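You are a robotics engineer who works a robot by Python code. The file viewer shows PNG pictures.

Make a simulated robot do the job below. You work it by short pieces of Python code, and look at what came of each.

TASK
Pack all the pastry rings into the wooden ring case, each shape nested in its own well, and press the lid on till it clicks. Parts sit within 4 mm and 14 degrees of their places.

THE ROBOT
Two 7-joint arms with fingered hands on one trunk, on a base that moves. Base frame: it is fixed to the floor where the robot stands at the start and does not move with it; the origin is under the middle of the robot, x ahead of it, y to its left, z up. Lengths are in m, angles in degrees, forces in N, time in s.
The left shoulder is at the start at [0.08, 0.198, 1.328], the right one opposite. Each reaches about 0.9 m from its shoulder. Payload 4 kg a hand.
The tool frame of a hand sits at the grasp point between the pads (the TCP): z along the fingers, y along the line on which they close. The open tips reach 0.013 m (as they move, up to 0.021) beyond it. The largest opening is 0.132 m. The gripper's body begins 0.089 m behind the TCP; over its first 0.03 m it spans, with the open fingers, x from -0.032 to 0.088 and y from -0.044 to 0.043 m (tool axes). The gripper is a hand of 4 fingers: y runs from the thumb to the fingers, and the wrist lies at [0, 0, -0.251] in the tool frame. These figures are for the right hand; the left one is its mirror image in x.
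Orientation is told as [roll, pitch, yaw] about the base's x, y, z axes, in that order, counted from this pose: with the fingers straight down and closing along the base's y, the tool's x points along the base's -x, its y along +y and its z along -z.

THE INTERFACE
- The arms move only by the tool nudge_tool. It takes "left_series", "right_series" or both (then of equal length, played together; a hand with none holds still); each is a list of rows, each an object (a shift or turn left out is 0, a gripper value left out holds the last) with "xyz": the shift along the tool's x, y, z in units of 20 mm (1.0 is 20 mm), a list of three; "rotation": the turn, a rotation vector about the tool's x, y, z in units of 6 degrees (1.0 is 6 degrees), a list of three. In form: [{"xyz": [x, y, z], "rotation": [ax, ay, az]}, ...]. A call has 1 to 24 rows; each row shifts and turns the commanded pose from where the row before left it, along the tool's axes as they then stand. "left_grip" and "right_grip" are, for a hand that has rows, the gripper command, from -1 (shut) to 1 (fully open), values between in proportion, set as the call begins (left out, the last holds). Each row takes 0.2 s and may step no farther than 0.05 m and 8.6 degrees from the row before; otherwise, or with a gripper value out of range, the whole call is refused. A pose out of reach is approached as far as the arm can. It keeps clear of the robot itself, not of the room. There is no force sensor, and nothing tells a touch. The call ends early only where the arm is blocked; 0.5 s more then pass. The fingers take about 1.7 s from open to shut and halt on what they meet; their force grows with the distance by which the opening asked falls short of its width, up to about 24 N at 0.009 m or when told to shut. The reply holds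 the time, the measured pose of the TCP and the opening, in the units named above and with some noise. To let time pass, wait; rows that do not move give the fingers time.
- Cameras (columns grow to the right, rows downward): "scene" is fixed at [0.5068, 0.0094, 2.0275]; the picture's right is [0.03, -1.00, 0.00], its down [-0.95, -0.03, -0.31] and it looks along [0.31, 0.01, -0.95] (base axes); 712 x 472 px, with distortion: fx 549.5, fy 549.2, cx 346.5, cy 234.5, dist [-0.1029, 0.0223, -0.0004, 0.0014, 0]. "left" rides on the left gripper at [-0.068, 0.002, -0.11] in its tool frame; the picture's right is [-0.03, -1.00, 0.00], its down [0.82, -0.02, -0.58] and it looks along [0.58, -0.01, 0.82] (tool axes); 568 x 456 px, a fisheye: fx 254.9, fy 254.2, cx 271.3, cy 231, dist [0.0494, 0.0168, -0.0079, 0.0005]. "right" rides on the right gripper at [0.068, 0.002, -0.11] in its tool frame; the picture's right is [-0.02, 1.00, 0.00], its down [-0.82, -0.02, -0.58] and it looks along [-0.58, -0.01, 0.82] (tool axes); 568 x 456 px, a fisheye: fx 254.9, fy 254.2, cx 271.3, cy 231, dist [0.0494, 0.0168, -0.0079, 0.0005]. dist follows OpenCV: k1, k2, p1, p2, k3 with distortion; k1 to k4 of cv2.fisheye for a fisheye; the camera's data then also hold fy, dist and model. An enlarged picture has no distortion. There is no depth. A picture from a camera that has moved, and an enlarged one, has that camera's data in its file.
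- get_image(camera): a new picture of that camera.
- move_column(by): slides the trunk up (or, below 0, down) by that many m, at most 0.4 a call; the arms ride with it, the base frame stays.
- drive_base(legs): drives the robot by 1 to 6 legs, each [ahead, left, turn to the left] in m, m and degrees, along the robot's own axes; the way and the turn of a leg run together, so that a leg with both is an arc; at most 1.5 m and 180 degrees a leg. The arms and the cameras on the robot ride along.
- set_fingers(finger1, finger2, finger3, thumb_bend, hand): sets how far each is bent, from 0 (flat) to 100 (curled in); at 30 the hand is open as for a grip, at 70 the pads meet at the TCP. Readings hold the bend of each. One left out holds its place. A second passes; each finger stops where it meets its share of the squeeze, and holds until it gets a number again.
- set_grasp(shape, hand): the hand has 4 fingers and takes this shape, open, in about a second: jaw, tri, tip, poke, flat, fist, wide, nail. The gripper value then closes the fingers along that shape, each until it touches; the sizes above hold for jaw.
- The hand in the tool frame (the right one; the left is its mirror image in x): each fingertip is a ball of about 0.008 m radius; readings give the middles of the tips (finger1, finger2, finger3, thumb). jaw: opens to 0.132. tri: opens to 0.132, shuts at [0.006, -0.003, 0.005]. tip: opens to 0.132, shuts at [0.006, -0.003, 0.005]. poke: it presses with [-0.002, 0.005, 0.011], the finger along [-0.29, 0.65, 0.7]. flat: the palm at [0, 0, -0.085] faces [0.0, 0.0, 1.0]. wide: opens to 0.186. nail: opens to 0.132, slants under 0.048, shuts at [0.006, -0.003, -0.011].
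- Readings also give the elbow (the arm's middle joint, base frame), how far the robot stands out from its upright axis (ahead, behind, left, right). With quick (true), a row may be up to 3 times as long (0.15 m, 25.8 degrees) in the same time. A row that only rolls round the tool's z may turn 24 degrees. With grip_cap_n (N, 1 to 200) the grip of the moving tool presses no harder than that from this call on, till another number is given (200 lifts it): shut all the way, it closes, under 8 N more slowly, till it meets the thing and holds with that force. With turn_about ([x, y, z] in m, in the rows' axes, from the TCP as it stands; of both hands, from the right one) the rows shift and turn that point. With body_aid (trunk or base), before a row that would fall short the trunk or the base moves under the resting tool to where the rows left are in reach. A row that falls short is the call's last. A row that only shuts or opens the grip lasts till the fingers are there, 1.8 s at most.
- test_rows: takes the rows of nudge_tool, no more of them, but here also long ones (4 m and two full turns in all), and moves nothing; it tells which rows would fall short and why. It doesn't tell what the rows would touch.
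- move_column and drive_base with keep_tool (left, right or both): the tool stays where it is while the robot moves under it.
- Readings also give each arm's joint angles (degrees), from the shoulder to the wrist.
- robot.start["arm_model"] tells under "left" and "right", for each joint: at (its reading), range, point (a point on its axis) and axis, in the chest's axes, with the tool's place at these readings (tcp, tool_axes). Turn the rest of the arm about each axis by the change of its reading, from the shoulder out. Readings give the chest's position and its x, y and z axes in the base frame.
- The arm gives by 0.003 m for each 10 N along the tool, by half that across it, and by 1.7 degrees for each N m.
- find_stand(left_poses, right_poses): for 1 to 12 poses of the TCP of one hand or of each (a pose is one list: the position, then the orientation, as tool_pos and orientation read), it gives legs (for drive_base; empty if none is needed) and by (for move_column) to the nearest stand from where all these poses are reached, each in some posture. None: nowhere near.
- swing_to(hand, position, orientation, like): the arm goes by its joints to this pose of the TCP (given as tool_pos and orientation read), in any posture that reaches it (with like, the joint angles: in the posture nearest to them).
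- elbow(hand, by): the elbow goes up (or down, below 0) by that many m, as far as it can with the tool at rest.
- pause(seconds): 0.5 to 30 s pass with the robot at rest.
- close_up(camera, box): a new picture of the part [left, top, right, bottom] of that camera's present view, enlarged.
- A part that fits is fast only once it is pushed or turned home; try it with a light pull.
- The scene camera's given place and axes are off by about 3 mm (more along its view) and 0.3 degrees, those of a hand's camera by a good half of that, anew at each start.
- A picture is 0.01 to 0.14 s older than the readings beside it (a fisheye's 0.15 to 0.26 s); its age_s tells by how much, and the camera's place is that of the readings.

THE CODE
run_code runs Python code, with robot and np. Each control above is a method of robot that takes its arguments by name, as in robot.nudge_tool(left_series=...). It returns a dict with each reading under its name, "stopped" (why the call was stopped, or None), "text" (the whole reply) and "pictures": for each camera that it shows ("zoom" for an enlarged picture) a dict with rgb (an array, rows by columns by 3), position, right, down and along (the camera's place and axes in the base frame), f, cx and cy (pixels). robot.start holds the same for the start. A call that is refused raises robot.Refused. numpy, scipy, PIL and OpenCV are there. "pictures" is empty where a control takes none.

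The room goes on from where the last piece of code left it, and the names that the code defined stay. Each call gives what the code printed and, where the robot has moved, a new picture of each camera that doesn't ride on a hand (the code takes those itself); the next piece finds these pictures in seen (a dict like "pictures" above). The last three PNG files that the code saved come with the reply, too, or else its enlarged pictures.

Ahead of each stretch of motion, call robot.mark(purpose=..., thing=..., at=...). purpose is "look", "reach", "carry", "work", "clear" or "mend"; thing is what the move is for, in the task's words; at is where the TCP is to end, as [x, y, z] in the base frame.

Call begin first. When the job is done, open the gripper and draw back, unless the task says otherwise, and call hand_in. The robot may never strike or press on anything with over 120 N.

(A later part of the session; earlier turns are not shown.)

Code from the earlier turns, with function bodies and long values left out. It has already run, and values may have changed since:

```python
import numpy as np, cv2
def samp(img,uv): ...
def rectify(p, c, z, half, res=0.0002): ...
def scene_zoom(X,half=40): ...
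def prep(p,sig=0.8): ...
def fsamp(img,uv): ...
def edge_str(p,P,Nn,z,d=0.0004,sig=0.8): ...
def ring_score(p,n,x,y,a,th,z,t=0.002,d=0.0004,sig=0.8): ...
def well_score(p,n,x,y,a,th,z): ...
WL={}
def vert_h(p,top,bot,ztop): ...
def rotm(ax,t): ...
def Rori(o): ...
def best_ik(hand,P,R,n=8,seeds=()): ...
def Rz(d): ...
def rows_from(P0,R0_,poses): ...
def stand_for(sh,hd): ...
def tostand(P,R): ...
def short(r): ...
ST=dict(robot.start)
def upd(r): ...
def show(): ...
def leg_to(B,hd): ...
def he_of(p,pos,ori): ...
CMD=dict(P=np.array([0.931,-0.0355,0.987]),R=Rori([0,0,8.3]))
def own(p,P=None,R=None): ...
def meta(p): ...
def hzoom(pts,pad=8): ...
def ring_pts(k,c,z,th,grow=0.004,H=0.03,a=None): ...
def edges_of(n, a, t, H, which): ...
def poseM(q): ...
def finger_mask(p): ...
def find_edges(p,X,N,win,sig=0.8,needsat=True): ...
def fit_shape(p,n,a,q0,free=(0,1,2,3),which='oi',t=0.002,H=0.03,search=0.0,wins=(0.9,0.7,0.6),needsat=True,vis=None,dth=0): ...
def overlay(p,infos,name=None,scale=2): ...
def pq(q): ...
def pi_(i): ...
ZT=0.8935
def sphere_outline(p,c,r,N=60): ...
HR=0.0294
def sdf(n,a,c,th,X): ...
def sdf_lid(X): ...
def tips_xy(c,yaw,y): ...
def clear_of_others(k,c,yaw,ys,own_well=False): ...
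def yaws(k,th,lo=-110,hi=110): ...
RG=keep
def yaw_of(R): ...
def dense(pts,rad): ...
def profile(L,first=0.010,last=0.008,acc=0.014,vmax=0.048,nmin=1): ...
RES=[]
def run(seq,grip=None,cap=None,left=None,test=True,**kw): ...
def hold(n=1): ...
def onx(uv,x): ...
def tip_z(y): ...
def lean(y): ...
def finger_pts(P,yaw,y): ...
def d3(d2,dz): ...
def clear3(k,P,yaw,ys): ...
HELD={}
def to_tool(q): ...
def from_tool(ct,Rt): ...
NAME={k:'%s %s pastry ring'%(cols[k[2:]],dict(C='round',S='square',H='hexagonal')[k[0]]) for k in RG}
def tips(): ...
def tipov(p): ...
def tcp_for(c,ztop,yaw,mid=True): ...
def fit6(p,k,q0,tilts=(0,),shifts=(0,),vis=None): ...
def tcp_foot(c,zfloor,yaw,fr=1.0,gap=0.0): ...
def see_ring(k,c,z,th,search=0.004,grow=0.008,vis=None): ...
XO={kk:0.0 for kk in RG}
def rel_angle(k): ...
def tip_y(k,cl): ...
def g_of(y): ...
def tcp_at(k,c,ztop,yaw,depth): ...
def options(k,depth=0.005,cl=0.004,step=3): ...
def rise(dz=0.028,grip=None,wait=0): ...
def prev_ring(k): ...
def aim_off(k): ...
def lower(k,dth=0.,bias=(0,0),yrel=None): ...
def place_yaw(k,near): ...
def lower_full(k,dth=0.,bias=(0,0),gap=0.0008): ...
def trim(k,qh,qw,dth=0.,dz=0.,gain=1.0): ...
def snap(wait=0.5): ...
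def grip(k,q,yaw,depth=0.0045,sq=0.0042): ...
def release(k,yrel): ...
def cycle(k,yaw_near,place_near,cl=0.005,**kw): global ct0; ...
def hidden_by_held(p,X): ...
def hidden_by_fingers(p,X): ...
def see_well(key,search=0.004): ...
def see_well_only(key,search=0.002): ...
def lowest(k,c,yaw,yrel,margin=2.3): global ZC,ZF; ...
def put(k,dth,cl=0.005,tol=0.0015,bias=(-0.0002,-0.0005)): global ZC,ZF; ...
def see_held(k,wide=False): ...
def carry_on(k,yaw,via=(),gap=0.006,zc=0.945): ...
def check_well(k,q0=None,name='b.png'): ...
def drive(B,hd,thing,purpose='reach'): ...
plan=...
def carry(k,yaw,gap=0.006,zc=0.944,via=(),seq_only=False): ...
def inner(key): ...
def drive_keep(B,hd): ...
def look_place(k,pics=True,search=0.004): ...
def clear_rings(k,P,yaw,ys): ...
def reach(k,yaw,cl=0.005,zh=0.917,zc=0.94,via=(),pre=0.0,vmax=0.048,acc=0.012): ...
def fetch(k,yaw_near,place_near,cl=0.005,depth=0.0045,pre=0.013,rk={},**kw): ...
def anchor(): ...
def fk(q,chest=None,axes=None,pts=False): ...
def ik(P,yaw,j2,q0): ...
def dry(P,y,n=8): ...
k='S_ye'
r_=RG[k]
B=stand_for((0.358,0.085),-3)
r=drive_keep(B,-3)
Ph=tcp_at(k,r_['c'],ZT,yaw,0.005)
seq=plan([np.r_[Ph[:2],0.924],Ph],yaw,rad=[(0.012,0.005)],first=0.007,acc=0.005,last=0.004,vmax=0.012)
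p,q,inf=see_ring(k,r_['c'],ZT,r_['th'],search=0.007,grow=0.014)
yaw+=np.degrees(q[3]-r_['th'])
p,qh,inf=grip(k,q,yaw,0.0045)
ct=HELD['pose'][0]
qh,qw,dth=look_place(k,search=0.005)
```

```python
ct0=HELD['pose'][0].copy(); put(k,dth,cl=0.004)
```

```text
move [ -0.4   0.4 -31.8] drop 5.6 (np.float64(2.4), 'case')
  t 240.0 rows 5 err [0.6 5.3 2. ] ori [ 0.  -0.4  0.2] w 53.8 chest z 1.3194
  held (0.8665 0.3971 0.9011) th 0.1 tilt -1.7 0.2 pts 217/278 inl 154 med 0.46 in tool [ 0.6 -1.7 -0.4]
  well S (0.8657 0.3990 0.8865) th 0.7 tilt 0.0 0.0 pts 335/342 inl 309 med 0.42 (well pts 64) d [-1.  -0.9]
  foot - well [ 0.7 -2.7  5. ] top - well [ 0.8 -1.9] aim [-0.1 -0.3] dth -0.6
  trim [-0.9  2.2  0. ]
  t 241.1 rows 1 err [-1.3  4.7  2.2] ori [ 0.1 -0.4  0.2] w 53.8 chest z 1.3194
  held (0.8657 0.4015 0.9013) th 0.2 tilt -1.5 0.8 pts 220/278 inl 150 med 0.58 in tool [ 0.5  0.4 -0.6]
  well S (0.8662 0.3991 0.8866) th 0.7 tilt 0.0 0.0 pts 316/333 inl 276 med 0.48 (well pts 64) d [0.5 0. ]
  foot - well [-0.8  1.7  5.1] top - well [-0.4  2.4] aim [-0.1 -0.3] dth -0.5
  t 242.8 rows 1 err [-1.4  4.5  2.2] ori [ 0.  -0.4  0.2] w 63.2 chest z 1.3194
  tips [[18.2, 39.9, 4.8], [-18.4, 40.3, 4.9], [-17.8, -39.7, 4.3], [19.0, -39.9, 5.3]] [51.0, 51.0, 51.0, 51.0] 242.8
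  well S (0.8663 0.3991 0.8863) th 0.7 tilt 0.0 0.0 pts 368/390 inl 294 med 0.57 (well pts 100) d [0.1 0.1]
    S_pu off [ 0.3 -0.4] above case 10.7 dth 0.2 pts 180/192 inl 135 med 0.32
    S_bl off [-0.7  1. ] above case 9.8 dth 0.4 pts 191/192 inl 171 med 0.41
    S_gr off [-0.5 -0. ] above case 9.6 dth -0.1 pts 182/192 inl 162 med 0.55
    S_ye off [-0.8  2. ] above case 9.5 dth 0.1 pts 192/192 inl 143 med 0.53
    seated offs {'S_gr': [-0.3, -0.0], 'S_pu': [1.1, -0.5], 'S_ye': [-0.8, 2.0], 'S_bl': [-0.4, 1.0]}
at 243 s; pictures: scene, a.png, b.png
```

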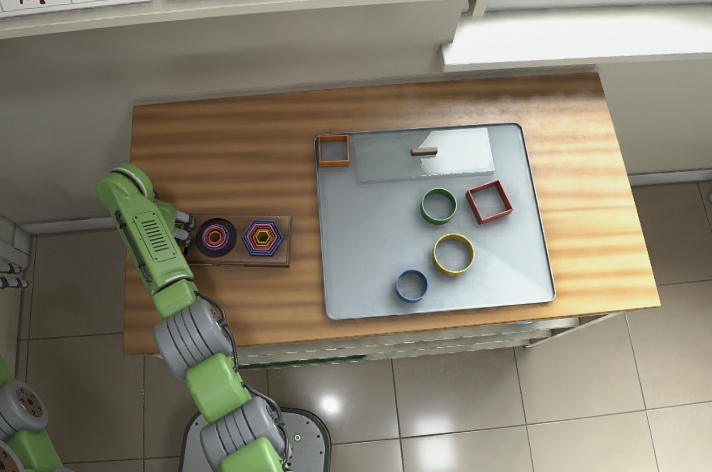

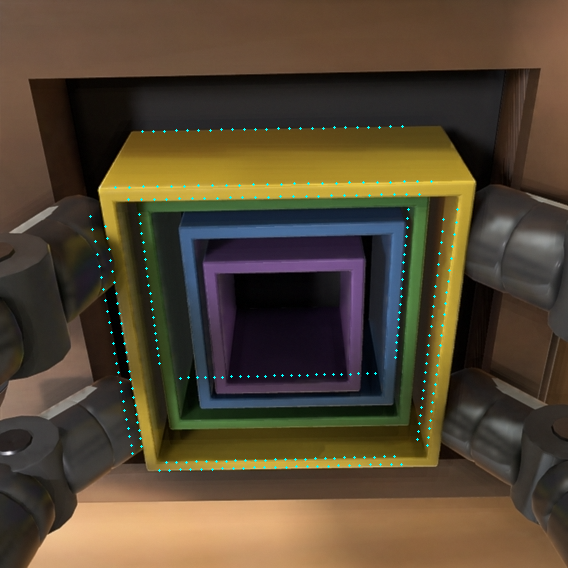

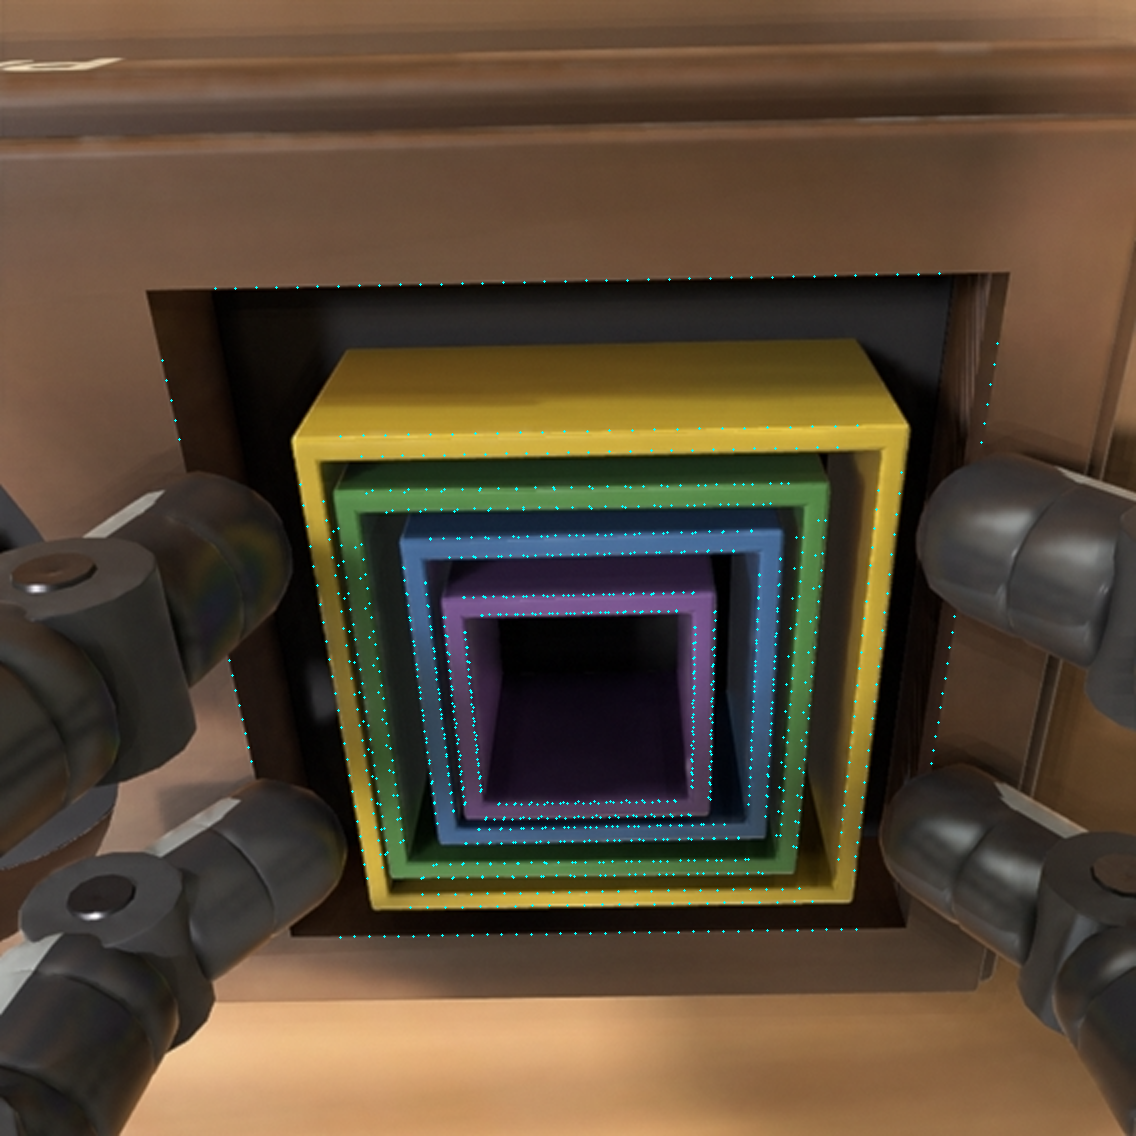

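```python
def see_held(k,wide=False):
    r=RG[k]; q0=from_tool(*HELD['pose']); p=hzoom(ring_pts(k,q0[:2],q0[2],q0[3],0.008)); cands=[]
    for dx,dy in ((0,0),(.002,0),(-.002,0),(0,.002),(0,-.002)):
        q=q0.copy(); q[:3]+=CMD['R']@[dx,dy,0]; b=fit6(p,k,q)
        if b: cands.append(b)
    pen=(25e3 if r['at']=='hand' else 0)
    q,inf=max(cands,key=lambda b:b[1]['inl']-pen*np.linalg.norm(b[0][:3]-q0[:3]))
    if wide or inf['inl']<0.4*inf['nv']:
        q1=q0.copy(); q1[4:6]=0; b=fit6(p,k,q1,tilts=(-5,0,5),shifts=(-0.002,0,0.002))
        if b[1]['inl']>inf['inl']+20: q,inf=b
    HELD['pose']=to_tool(q); print('  held',pq(q),pi_(inf),'in tool',(HELD['pose'][0]*1e3).round(1))
    return p,q,inf
def put(k,dth,cl=0.005,tol=0.0015,bias=(-0.0002,-0.0005)):
    yrel=tip_y(k,cl); lower(k,dth,yrel=yrel,bias=bias); qh,qw,dth=look_place(k,pics=True)
    R_,c_=poseM(qh); mid=c_-R_[:,2]*HR*0.7; err=np.linalg.norm(qw[:2]+aim_off(k)-mid[:2])
    assert np.linalg.norm(HELD['pose'][0][:2]-ct0[:2])<0.0012 and abs(HELD['pose'][0][2]-ct0[2])<0.0025 and np.degrees(np.hypot(*qh[4:6]))<3.5 and err<0.0035 and qh[2]-qw[2]<0.019, 'check'
    P,drop=lowest(k,qw[:2]+aim_off(k),CMD['yaw'],yrel); dz=min(0,P[2]-CMD['P'][2]); 
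    if (err>tol and np.linalg.norm(qw[:2]-mid[:2])>tol) or dz<-0.002:
        trim(k,qh,qw,0,dz); qh,qw,dth=look_place(k,pics=False)
    release(k,yrel)
k='C_bl'
qh,qw,dth=fetch(k,-40,-50); show()
```

```text
t 247.0 rows 16 err [2.2 4.7 0.5] ori [-0.1 -0.2  0.4] w 68.5 chest z 1.3196
  ring C_bl (0.7737 -0.1308 0.8926) th 0.0 tilt 0.0 0.0 pts 192/192 inl 176 med 0.25 d [ 0.1 -2. ]
  clearance (np.float64(44.0), 'C_ye')
  t 248.6 rows 4 err [0.7 3.4 1.2] ori [-0.1 -0.2  0.4] w 68.5 chest z 1.3196
  t 249.9 rows 1 err [0.8 3.3 1.5] ori [-0.1 -0.2  0.4] w 54.9 chest z 1.3196
  tips [[17.5, 35.5, 5.7], [-18.0, 35.1, 5.0], [-17.9, -35.3, 4.8], [18.7, -36.2, 5.0]] [53.0, 54.0, 54.0, 53.0] 249.9
  want y 37.1
  held (0.7738 -0.1305 0.8925) th -0.0 tilt 0.4 0.2 pts 255/264 inl 223 med 0.39 in tool [0.1 0.3 0.7]
  t 254.0 rows 15 err [-2.1  4.2  1.2] ori [ 0.2 -0.1  0.4] w 54.9 chest z 1.3253
  tips [[17.9, 35.9, 4.9], [-18.0, 35.1, 5.0], [-17.9, -35.3, 4.8], [19.5, -34.9, 5.0]] [53.0, 54.0, 54.0, 53.0] 254.0
  held (0.8669 0.2991 0.9313) th -10.0 tilt 0.5 0.3 pts 251/264 inl 210 med 0.46 in tool [-0.1  0.3  0.9]
  well C (0.8671 0.2968 0.8879) th 0.8 tilt 0.0 0.0 pts 363/384 inl 305 med 0.51 (well pts 54) d [-0.2 -3. ]
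  foot - well [-0.3  2.6 33.8] top - well [-0.2  2.3] aim [-0.6 -0.4] dth 0.0
t 254.5 tcp [0.8647, 0.3033, 0.9337] [0.2, -0.1, -49.6] w 0.0549 chest [0.2942, 0.2884, 1.3253] q [-26.6, 24.6, 63.3, 5.8, 37.7, -114.2, 20.7]
at 255 s; pictures: scene, c.png, b.png, a.png
```

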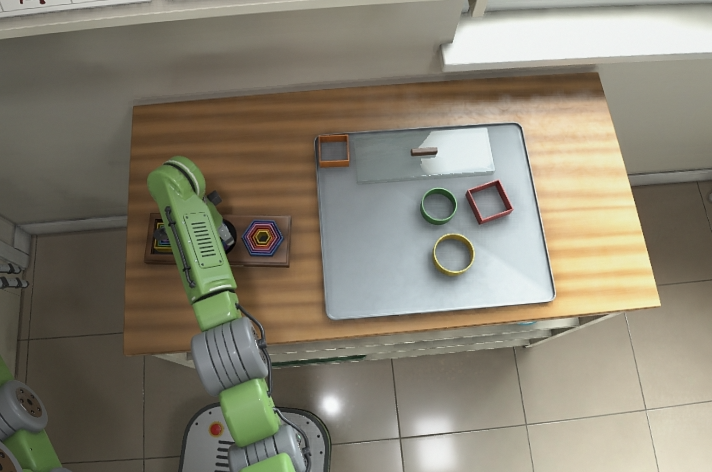

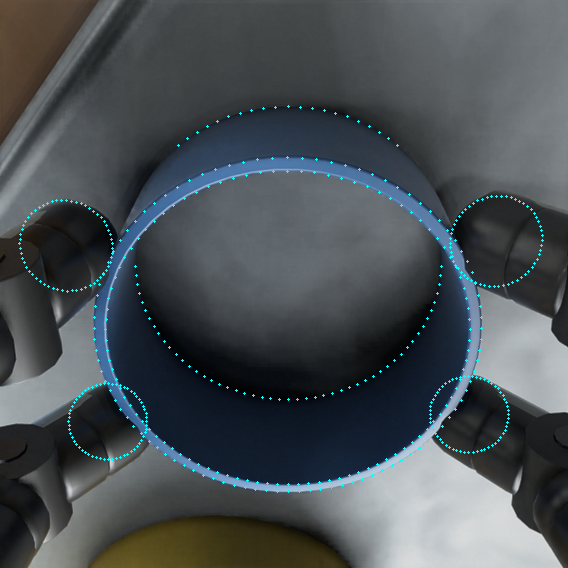

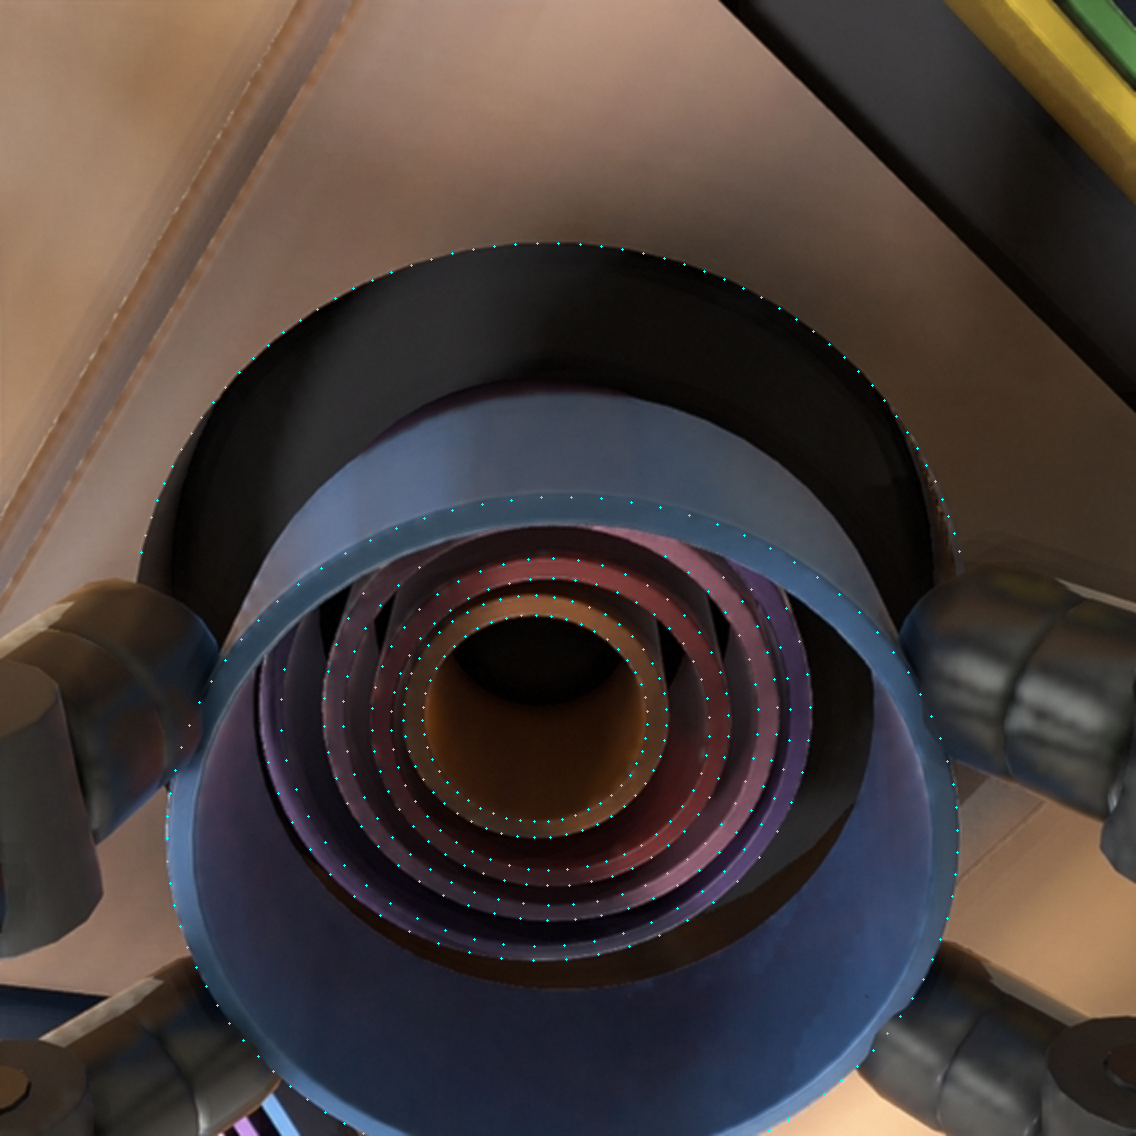

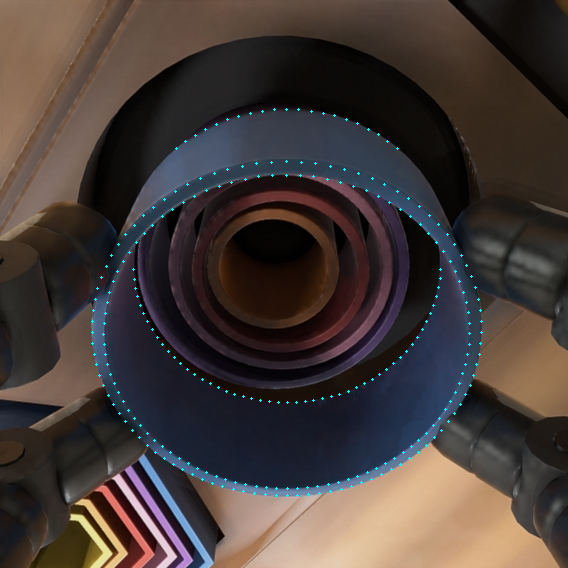

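```python
ct0=HELD['pose'][0].copy(); put(k,dth,cl=0.004,bias=(0,0))
```

```text
move [ -0.4  -2.9 -29.6] drop 3.8 (np.float64(2.3), 'case')
  t 255.8 rows 5 err [-0.5  2.5 -0.6] ori [ 0.2 -0.1  0.4] w 54.9 chest z 1.3228
  held (0.8665 0.2962 0.9018) th -10.0 tilt 0.5 -0.1 pts 214/264 inl 159 med 0.46 in tool [-0.1  0.3  0.8]
  well C (0.8663 0.2993 0.8881) th 0.8 tilt 0.0 0.0 pts 406/423 inl 353 med 0.49 (well pts 59) d [-0.7  2.5]
  foot - well [ 0.2 -2.9  4.1] top - well [ 0.2 -3.2] aim [-0.6 -0.4] dth 0.0
  trim [-0.8  2.6  0. ]
  t 257.0 rows 1 err [-1.   2.2 -0.4] ori [ 0.2 -0.1  0.5] w 54.9 chest z 1.3208
  held (0.8658 0.2988 0.9017) th -10.0 tilt 0.3 0.2 pts 204/264 inl 162 med 0.45 in tool [-0.2  0.4  0.8]
  well C (0.8669 0.2990 0.8880) th 0.8 tilt 0.0 0.0 pts 421/449 inl 370 med 0.48 (well pts 65) d [ 0.5 -0.3]
  foot - well [-1.2 -0.1  4.1] top - well [-1.1 -0.3] aim [-0.6 -0.4] dth 0.0
  t 258.6 rows 1 err [-0.9  2.2 -0.3] ori [ 0.1 -0.1  0.4] w 66.7 chest z 1.321
  tips [[18.0, 41.1, 5.0], [-18.3, 41.3, 4.8], [-17.9, -41.4, 5.5], [18.1, -41.7, 4.5]] [50.0, 50.0, 50.0, 50.0] 258.6
  well C (0.8669 0.2989 0.8879) th 0.8 tilt 0.0 0.0 pts 459/487 inl 397 med 0.52 (well pts 102) d [ 0.  -0.1]
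    C_or off [-2.4  0.4] above case 9.7 dth 0.0 pts 189/192 inl 178 med 0.43
    C_rd off [-0.3  0.3] above case 9.5 dth 0.0 pts 191/192 inl 183 med 0.42
    C_pk off [-0.5  0.6] above case 9.5 dth 0.0 pts 192/192 inl 190 med 0.45
    C_pu off [-1.1 -1.4] above case 9.5 dth 0.0 pts 191/192 inl 183 med 0.42
    C_bl off [-1.1 -0.7] above case 9.3 dth 0.0 pts 182/192 inl 153 med 0.42
    seated offs {'C_pk': [-0.4, 0.6], 'C_or': [-2.3, 0.2], 'C_pu': [-1.0, -1.4], 'C_bl': [-1.1, -0.6], 'C_rd': [-0.3, 0.3]}
at 259 s; pictures: scene, a.png, b.png
```

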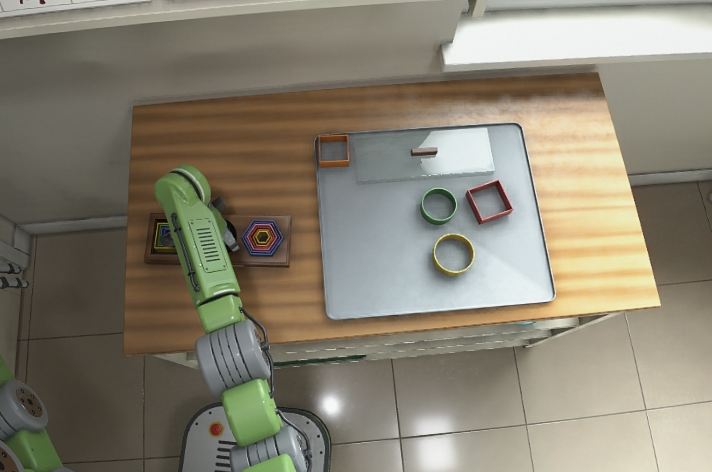

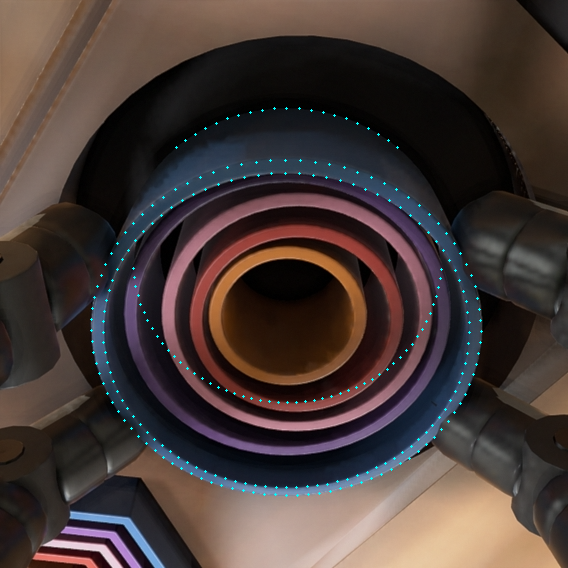

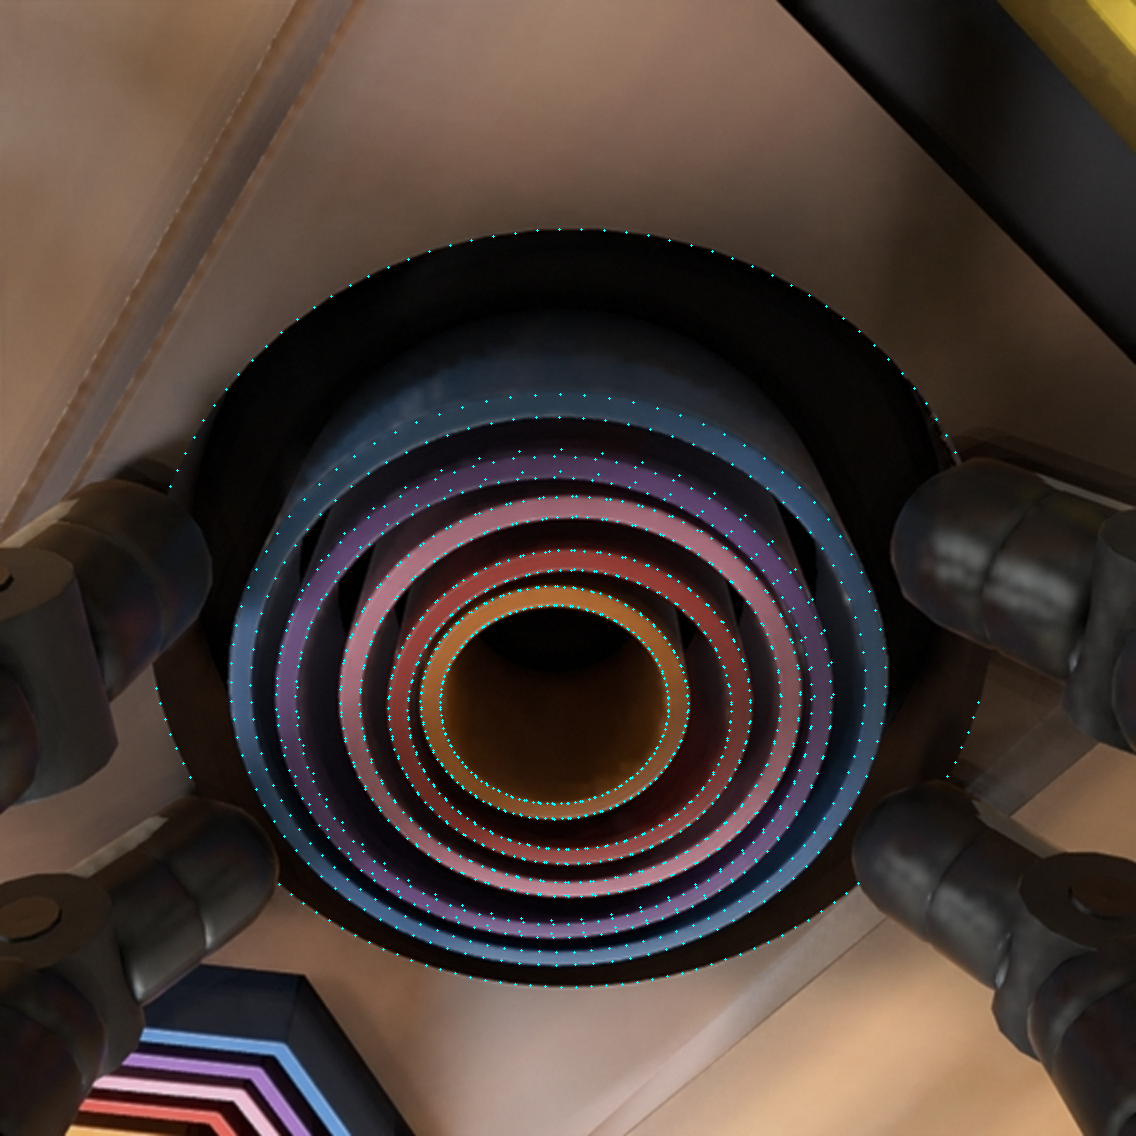

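```python
rise(0.036,grip=None)
B=stand_for((0.425,-0.01),5); print(B)
r=drive(B,5,NAME['C_gr']); print(r['stopped']); show()
```

```text
t 259.9 rows 4 err [-1.7  3.4  1.8] ori [ 0.1 -0.1  0.4] w 67.0 chest z 1.321
[0.33103617 0.18053556]
  leg [0.037, -0.106, 8.2]
  base [0.3309, 0.1773, 5.0] err [-0.5  0.2  1.6] ori [0.3 0.1 0.3] tcp [0.895 0.272 0.939] t 261.7
  shoulder [ 0.425 -0.013]
None
t 261.7 tcp [0.8948, 0.2722, 0.9402] [0.3, 0.1, -41.5] w 0.067 chest [0.3324, 0.1781, 1.3207] q [-26.5, 23.9, 65.1, 6.6, 39.2, -117.0, 22.2]
at 262 s; pictures: scene
```

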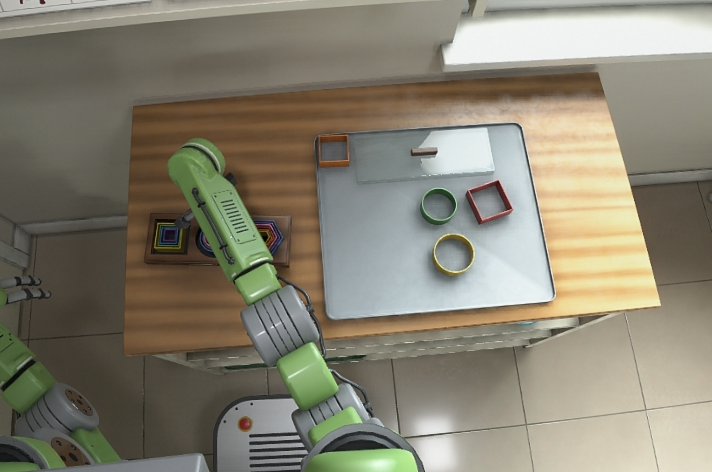

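```python
CMD['P']=CMD['P']+[0.0005,-0.0025,0]
k='C_gr'
qh,qw,dth=fetch(k,-40,-55,pre=0); show()
```

```text
t 264.9 rows 14 err [1.6 4.5 0.1] ori [0.3 0.1 0.1] w 79.1 chest z 1.3202
  ring C_gr (0.9577 -0.1901 0.8935) th 0.0 tilt 0.0 0.0 pts 181/192 inl 175 med 0.26 d [ 0.  -1.3]
  clearance (np.float64(15.0), 'C_ye')
  t 266.4 rows 4 err [1.2 4.  0.9] ori [0.3 0.2 0.1] w 79.1 chest z 1.3176
  t 267.6 rows 1 err [0.7 3.7 0.4] ori [0.3 0.1 0.1] w 65.3 chest z 1.3176
  tips [[18.0, 41.4, 5.3], [-18.2, 40.3, 4.5], [-18.9, -41.0, 5.0], [19.3, -41.4, 4.9]] [50.0, 51.0, 50.0, 50.0] 267.6
  want y 42.6
  held (0.9578 -0.1901 0.8940) th -0.0 tilt 0.2 0.2 pts 227/266 inl 187 med 0.29 in tool [-0.1  0.1  0. ]
  t 271.2 rows 16 err [-4.6  4.4  1.9] ori [0.1 0.  0.4] w 65.1 chest z 1.3165
  tips [[18.0, 41.4, 5.3], [-18.2, 40.3, 4.5], [-18.9, -41.0, 5.0], [19.3, -41.4, 4.9]] [50.0, 51.0, 50.0, 50.0] 271.2
  held (0.8666 0.2984 0.9326) th -15.0 tilt 0.1 0.6 pts 247/266 inl 210 med 0.42 in tool [-0.3  0.3  0.5]
  well C (0.8696 0.2973 0.8859) th 0.8 tilt 0.0 0.0 pts 485/518 inl 437 med 0.42 (well pts 72) d [ 2.7 -1.6]
  foot - well [-3.2  1.2 37.1] top - well [-2.9  1.1] aim [-0.5 -0.3] dth 0.0
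t 271.7 tcp [0.8617, 0.303, 0.9351] [0.1, 0.1, -54.4] w 0.0651 chest [0.3322, 0.1802, 1.3165] q [-30.8, 21.2, 71.2, 1.4, 38.0, -114.6, 38.2]
at 272 s; pictures: scene, c.png, b.png, a.png
```

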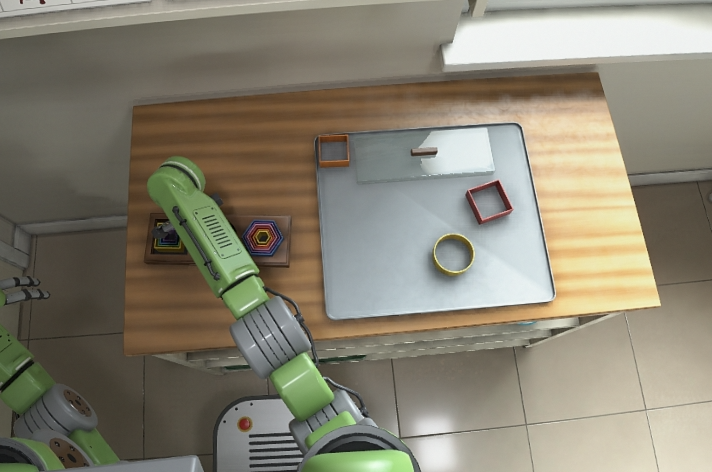

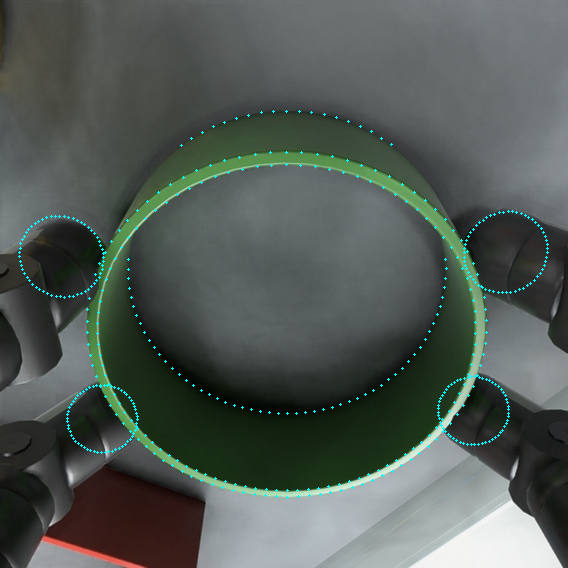

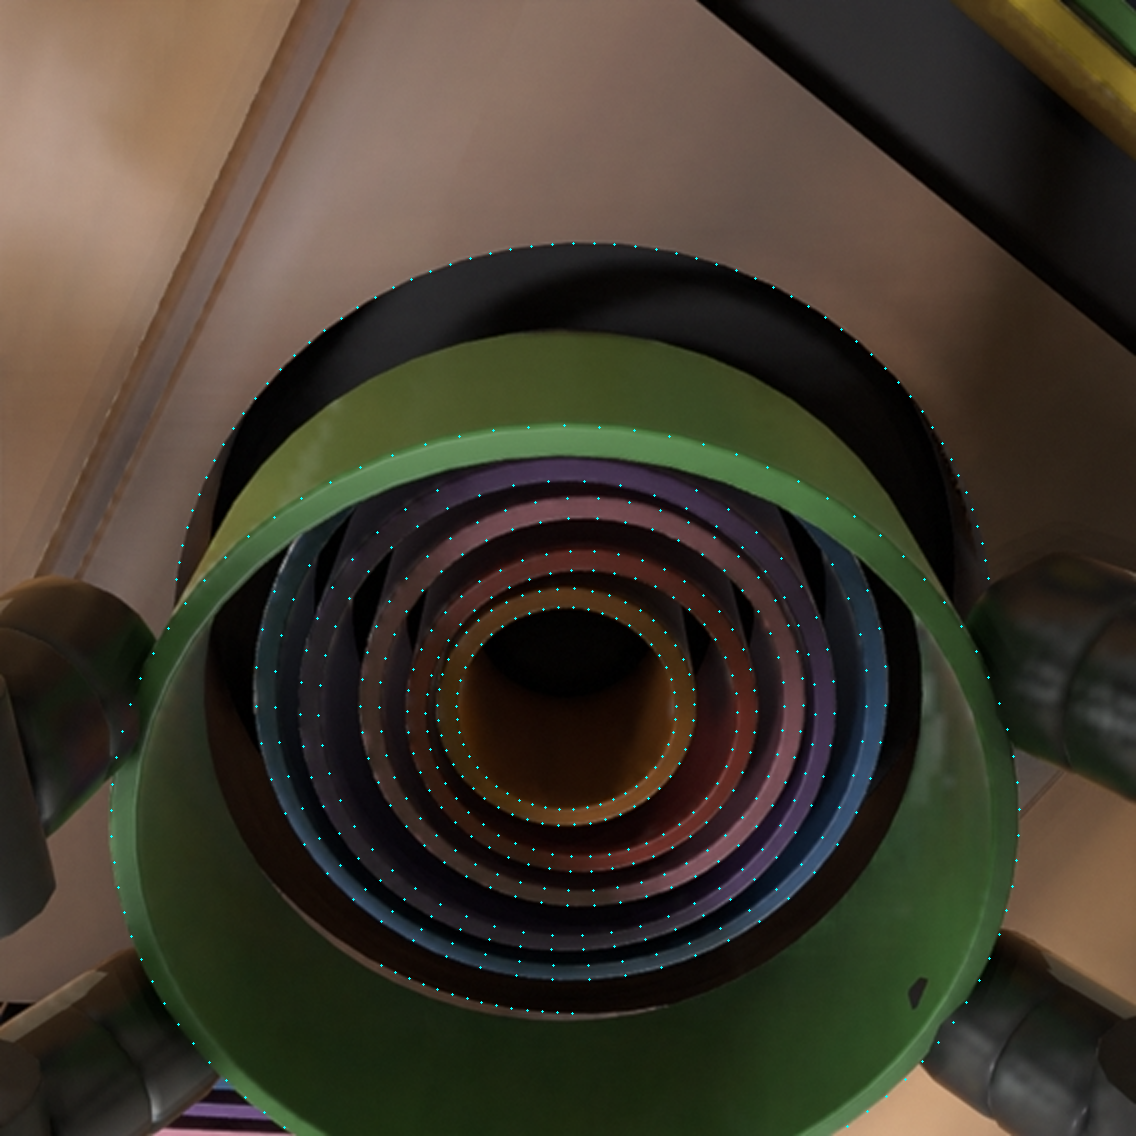

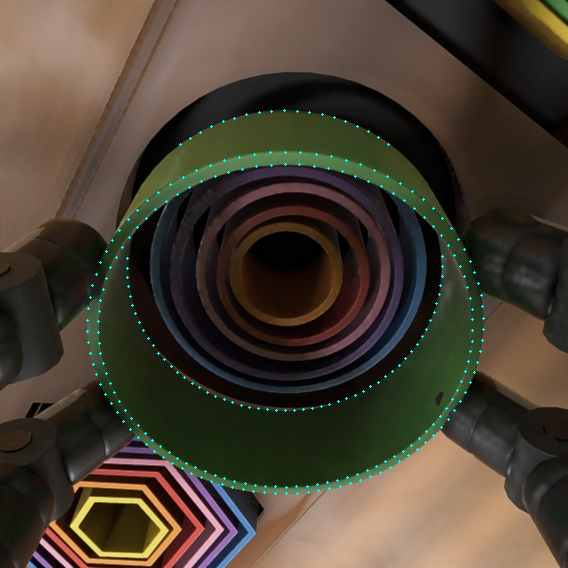

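```python
WL['C']['c']=0.55*np.array([0.8668,0.2990])+0.45*WL['C']['c']; WL['C']['z']=0.887
ct0=HELD['pose'][0].copy(); put(k,dth,cl=0.004,bias=(0,0))
```

```text
  move [  1.   -0.5 -31.4] drop 4.2 (np.float64(2.3), 'case')
  t 273.1 rows 5 err [-2.1  5.9  2.4] ori [0.1 0.1 0.6] w 65.1 chest z 1.3165
  held (0.8677 0.2979 0.9012) th -15.0 tilt -0.0 0.6 pts 214/266 inl 184 med 0.48 in tool [-0.3  0.3  0.4]
  well C (0.8679 0.2965 0.8850) th 0.8 tilt 0.0 0.0 pts 513/521 inl 485 med 0.45 (well pts 52) d [-0.2 -1.8]
  foot - well [-0.5  1.4  6.6] top - well [-0.2  1.5] aim [-0.5 -0.3] dth 0.0
  t 274.8 rows 1 err [-2.1  5.8  2.5] ori [0.1 0.1 0.6] w 77.0 chest z 1.3165
  tips [[18.9, 46.6, 5.1], [-17.3, 47.1, 5.4], [-18.0, -45.6, 5.1], [19.4, -46.7, 4.9]] [47.0, 47.0, 47.0, 47.0] 274.8
  well C (0.8679 0.2965 0.8851) th 0.8 tilt 0.0 0.0 pts 599/610 inl 535 med 0.46 (well pts 123) d [-0.  0.]
    C_or off [-2.4  0.3] above case 9.6 dth 0.0 pts 191/192 inl 169 med 0.44
    C_rd off [-0.3  0.3] above case 9.5 dth 0.0 pts 192/192 inl 175 med 0.44
    C_pk off [-0.5  0.5] above case 9.4 dth 0.0 pts 192/192 inl 188 med 0.48
    C_pu off [-1.1 -1.4] above case 9.4 dth 0.0 pts 191/192 inl 185 med 0.42
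    C_bl off [-1.1 -0.7] above case 9.3 dth 0.0 pts 191/192 inl 169 med 0.42
    C_gr off [-0.4  1.2] above case 9.3 dth 0.0 pts 185/192 inl 161 med 0.39
    seated offs {'C_pk': [-0.5, 0.5], 'C_gr': [-0.5, 1.3], 'C_or': [-2.3, 0.2], 'C_pu': [-1.1, -1.4], 'C_bl': [-1.1, -0.6], 'C_rd': [-0.3, 0.2]}
at 275 s; pictures: scene, a.png, b.png
```

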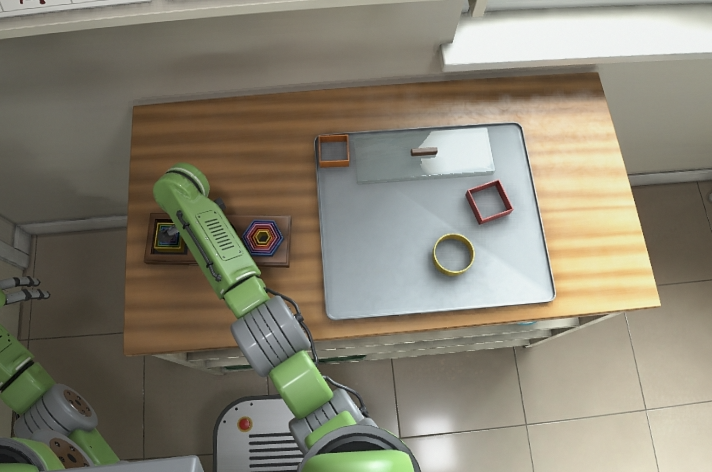

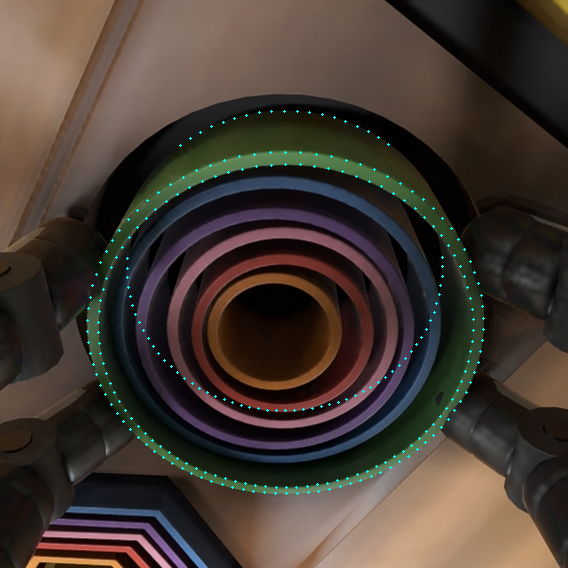

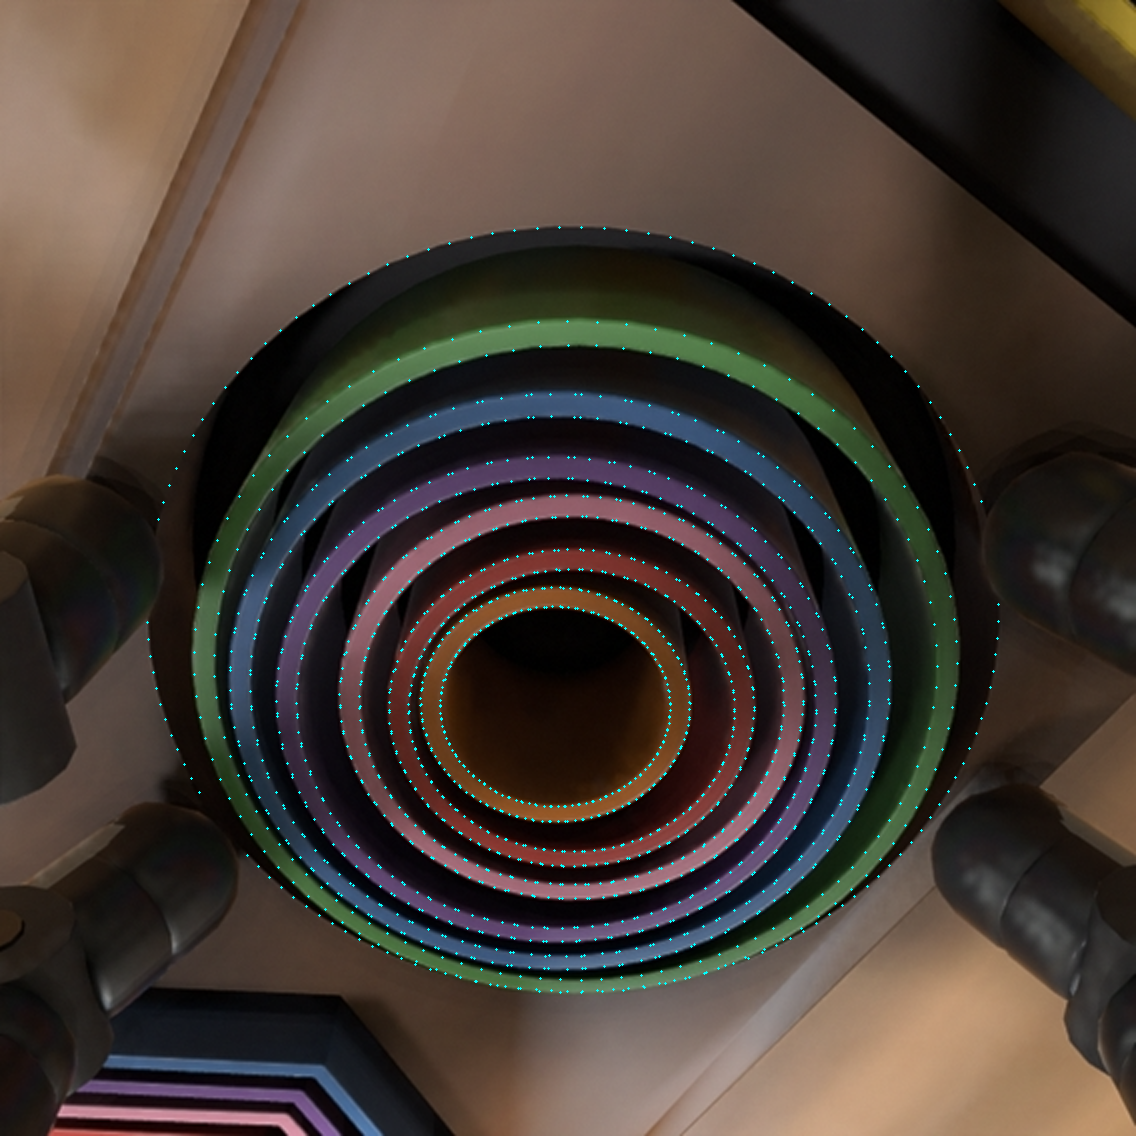

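```python
WL['C']['c']=np.array([0.8672,0.2980]); WL['C']['z']=0.8865; ZC=0.8865; ZF=ZC-0.0198
k='C_ye'
qh,qw,dth=fetch(k,-42,-58); show()
```

```text
t 278.5 rows 16 err [0.1 7.1 0.8] ori [0.3 0.  0.3] w 86.2 chest z 1.3166
  ring C_ye (0.8464 -0.2225 0.8921) th 0.0 tilt 0.0 0.0 pts 180/192 inl 178 med 0.20 d [ 0.5 -3.2]
  clearance (np.float64(80.4), 'S_rd')
  t 280.2 rows 4 err [-0.3  2.3  2. ] ori [0.3 0.  0.3] w 86.2 chest z 1.3208
  t 281.1 rows 1 err [-0.3  2.3  1.9] ori [0.3 0.  0.3] w 80.2 chest z 1.3208
  tips [[18.1, 49.3, 4.7], [-18.8, 46.7, 4.9], [-17.7, -46.1, 4.7], [18.8, -48.8, 4.9]] [45.0, 47.0, 47.0, 45.0] 281.1
  want y 48.0
  held (0.8454 -0.2208 0.8925) th -0.0 tilt -0.0 0.1 pts 245/263 inl 234 med 0.33 in tool [1.8 0.6 0. ]
  t 285.0 rows 17 err [-1.   6.   2.4] ori [0.3 0.1 0.3] w 76.5 chest z 1.3212
  tips [[17.9, 45.5, 5.0], [-18.1, 45.1, 5.2], [-17.7, -46.1, 4.7], [19.2, -47.4, 5.4]] [47.0, 48.0, 47.0, 47.0] 285.0
  held (0.8666 0.2981 0.9317) th -16.0 tilt -0.0 0.1 pts 258/263 inl 213 med 0.43 in tool [ 1.9 -0.  -0.1]
  well C (0.8666 0.2957 0.8853) th 0.8 tilt 0.0 0.0 pts 616/651 inl 553 med 0.41 (well pts 99) d [-0.6 -2.3]
  foot - well [-0.   2.3 36.8] top - well [0.  2.4] aim [-0.1  0.3] dth 0.0
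t 285.5 tcp [0.8668, 0.3024, 0.9341] [0.3, 0.1, -57.7] w 0.0765 chest [0.3316, 0.1797, 1.3212] q [-30.5, 21.1, 67.6, 6.4, 38.7, -116.1, 41.8]
at 285 s; pictures: scene, c.png, b.png, a.png
```

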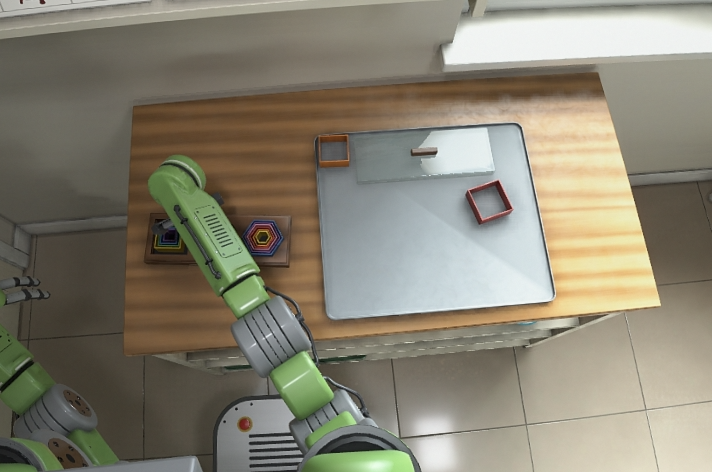

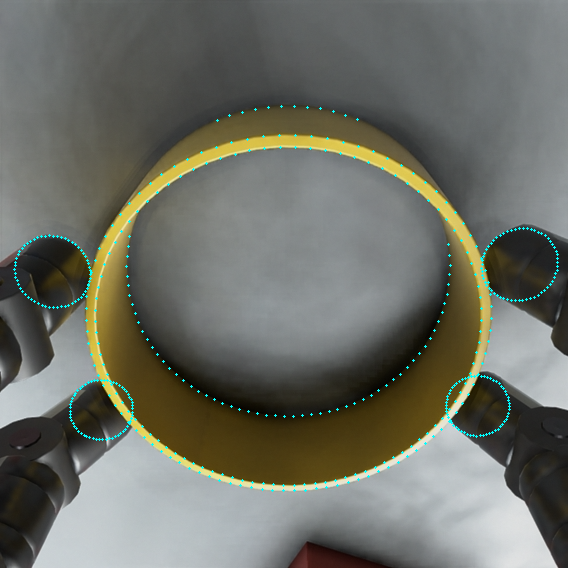

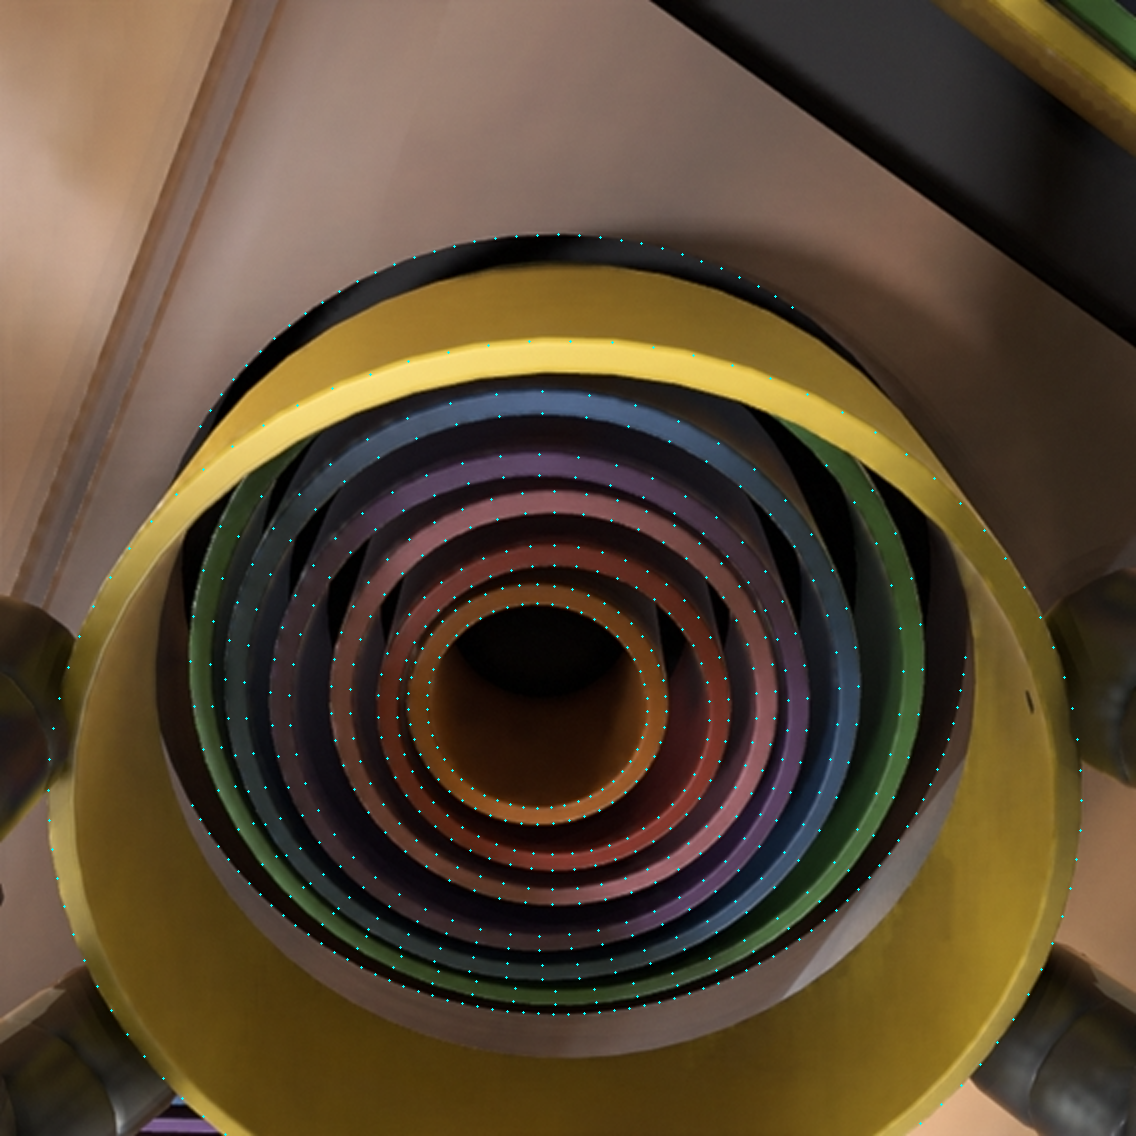

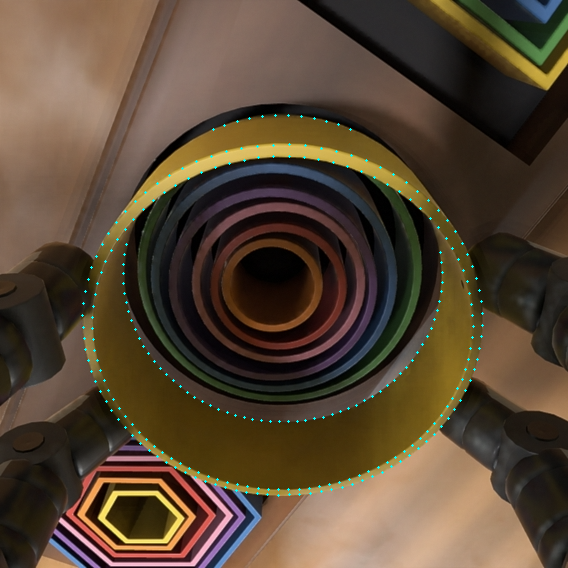

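```python
def part_down(k,qh,qw,dth,above=0.004,gain=0.7):
    R_,c_=poseM(qh); foot=c_-R_[:,2]*HR; d=(qw[:2]+aim_off(k)-foot[:2])*gain
    P=CMD['P']+np.r_[d,qw[2]+above-foot[2]]; y=CMD['yaw']-dth; print('  move',((P-CMD['P'])*1e3).round(1))
    robot.mark(purpose='carry',thing=NAME[k],at=tcp_foot(qw[:2],qw[2]-0.0198,y,gap=0.004).tolist())
    z0=CMD['P'][2]; run([(np.r_[P[:2],z0+(P[2]-z0)*s],y) for s in (0.25,0.65,1)])
    return look_place(k)
ct0=HELD['pose'][0].copy()
qh,qw,dth=part_down(k,qh,qw,dth,0.0045)
```

```text
move [ -0.1  -1.4 -12.5]
  t 286.3 rows 3 err [-1.7  5.1  3.1] ori [ 0.3 -0.1  0.4] w 76.5 chest z 1.318
  held (0.8666 0.2967 0.9193) th -16.0 tilt 0.1 0.3 pts 244/263 inl 183 med 0.57 in tool [ 1.9  0.  -0.2]
  well C (0.8671 0.2970 0.8851) th 0.8 tilt 0.0 0.0 pts 573/595 inl 519 med 0.41 (well pts 46) d [0.5 1.3]
  foot - well [-0.7 -0.3 24.6] top - well [-0.6 -0.3] aim [-0.1  0.3] dth 0.0
at 287 s; pictures: scene, b.png, a.png
```

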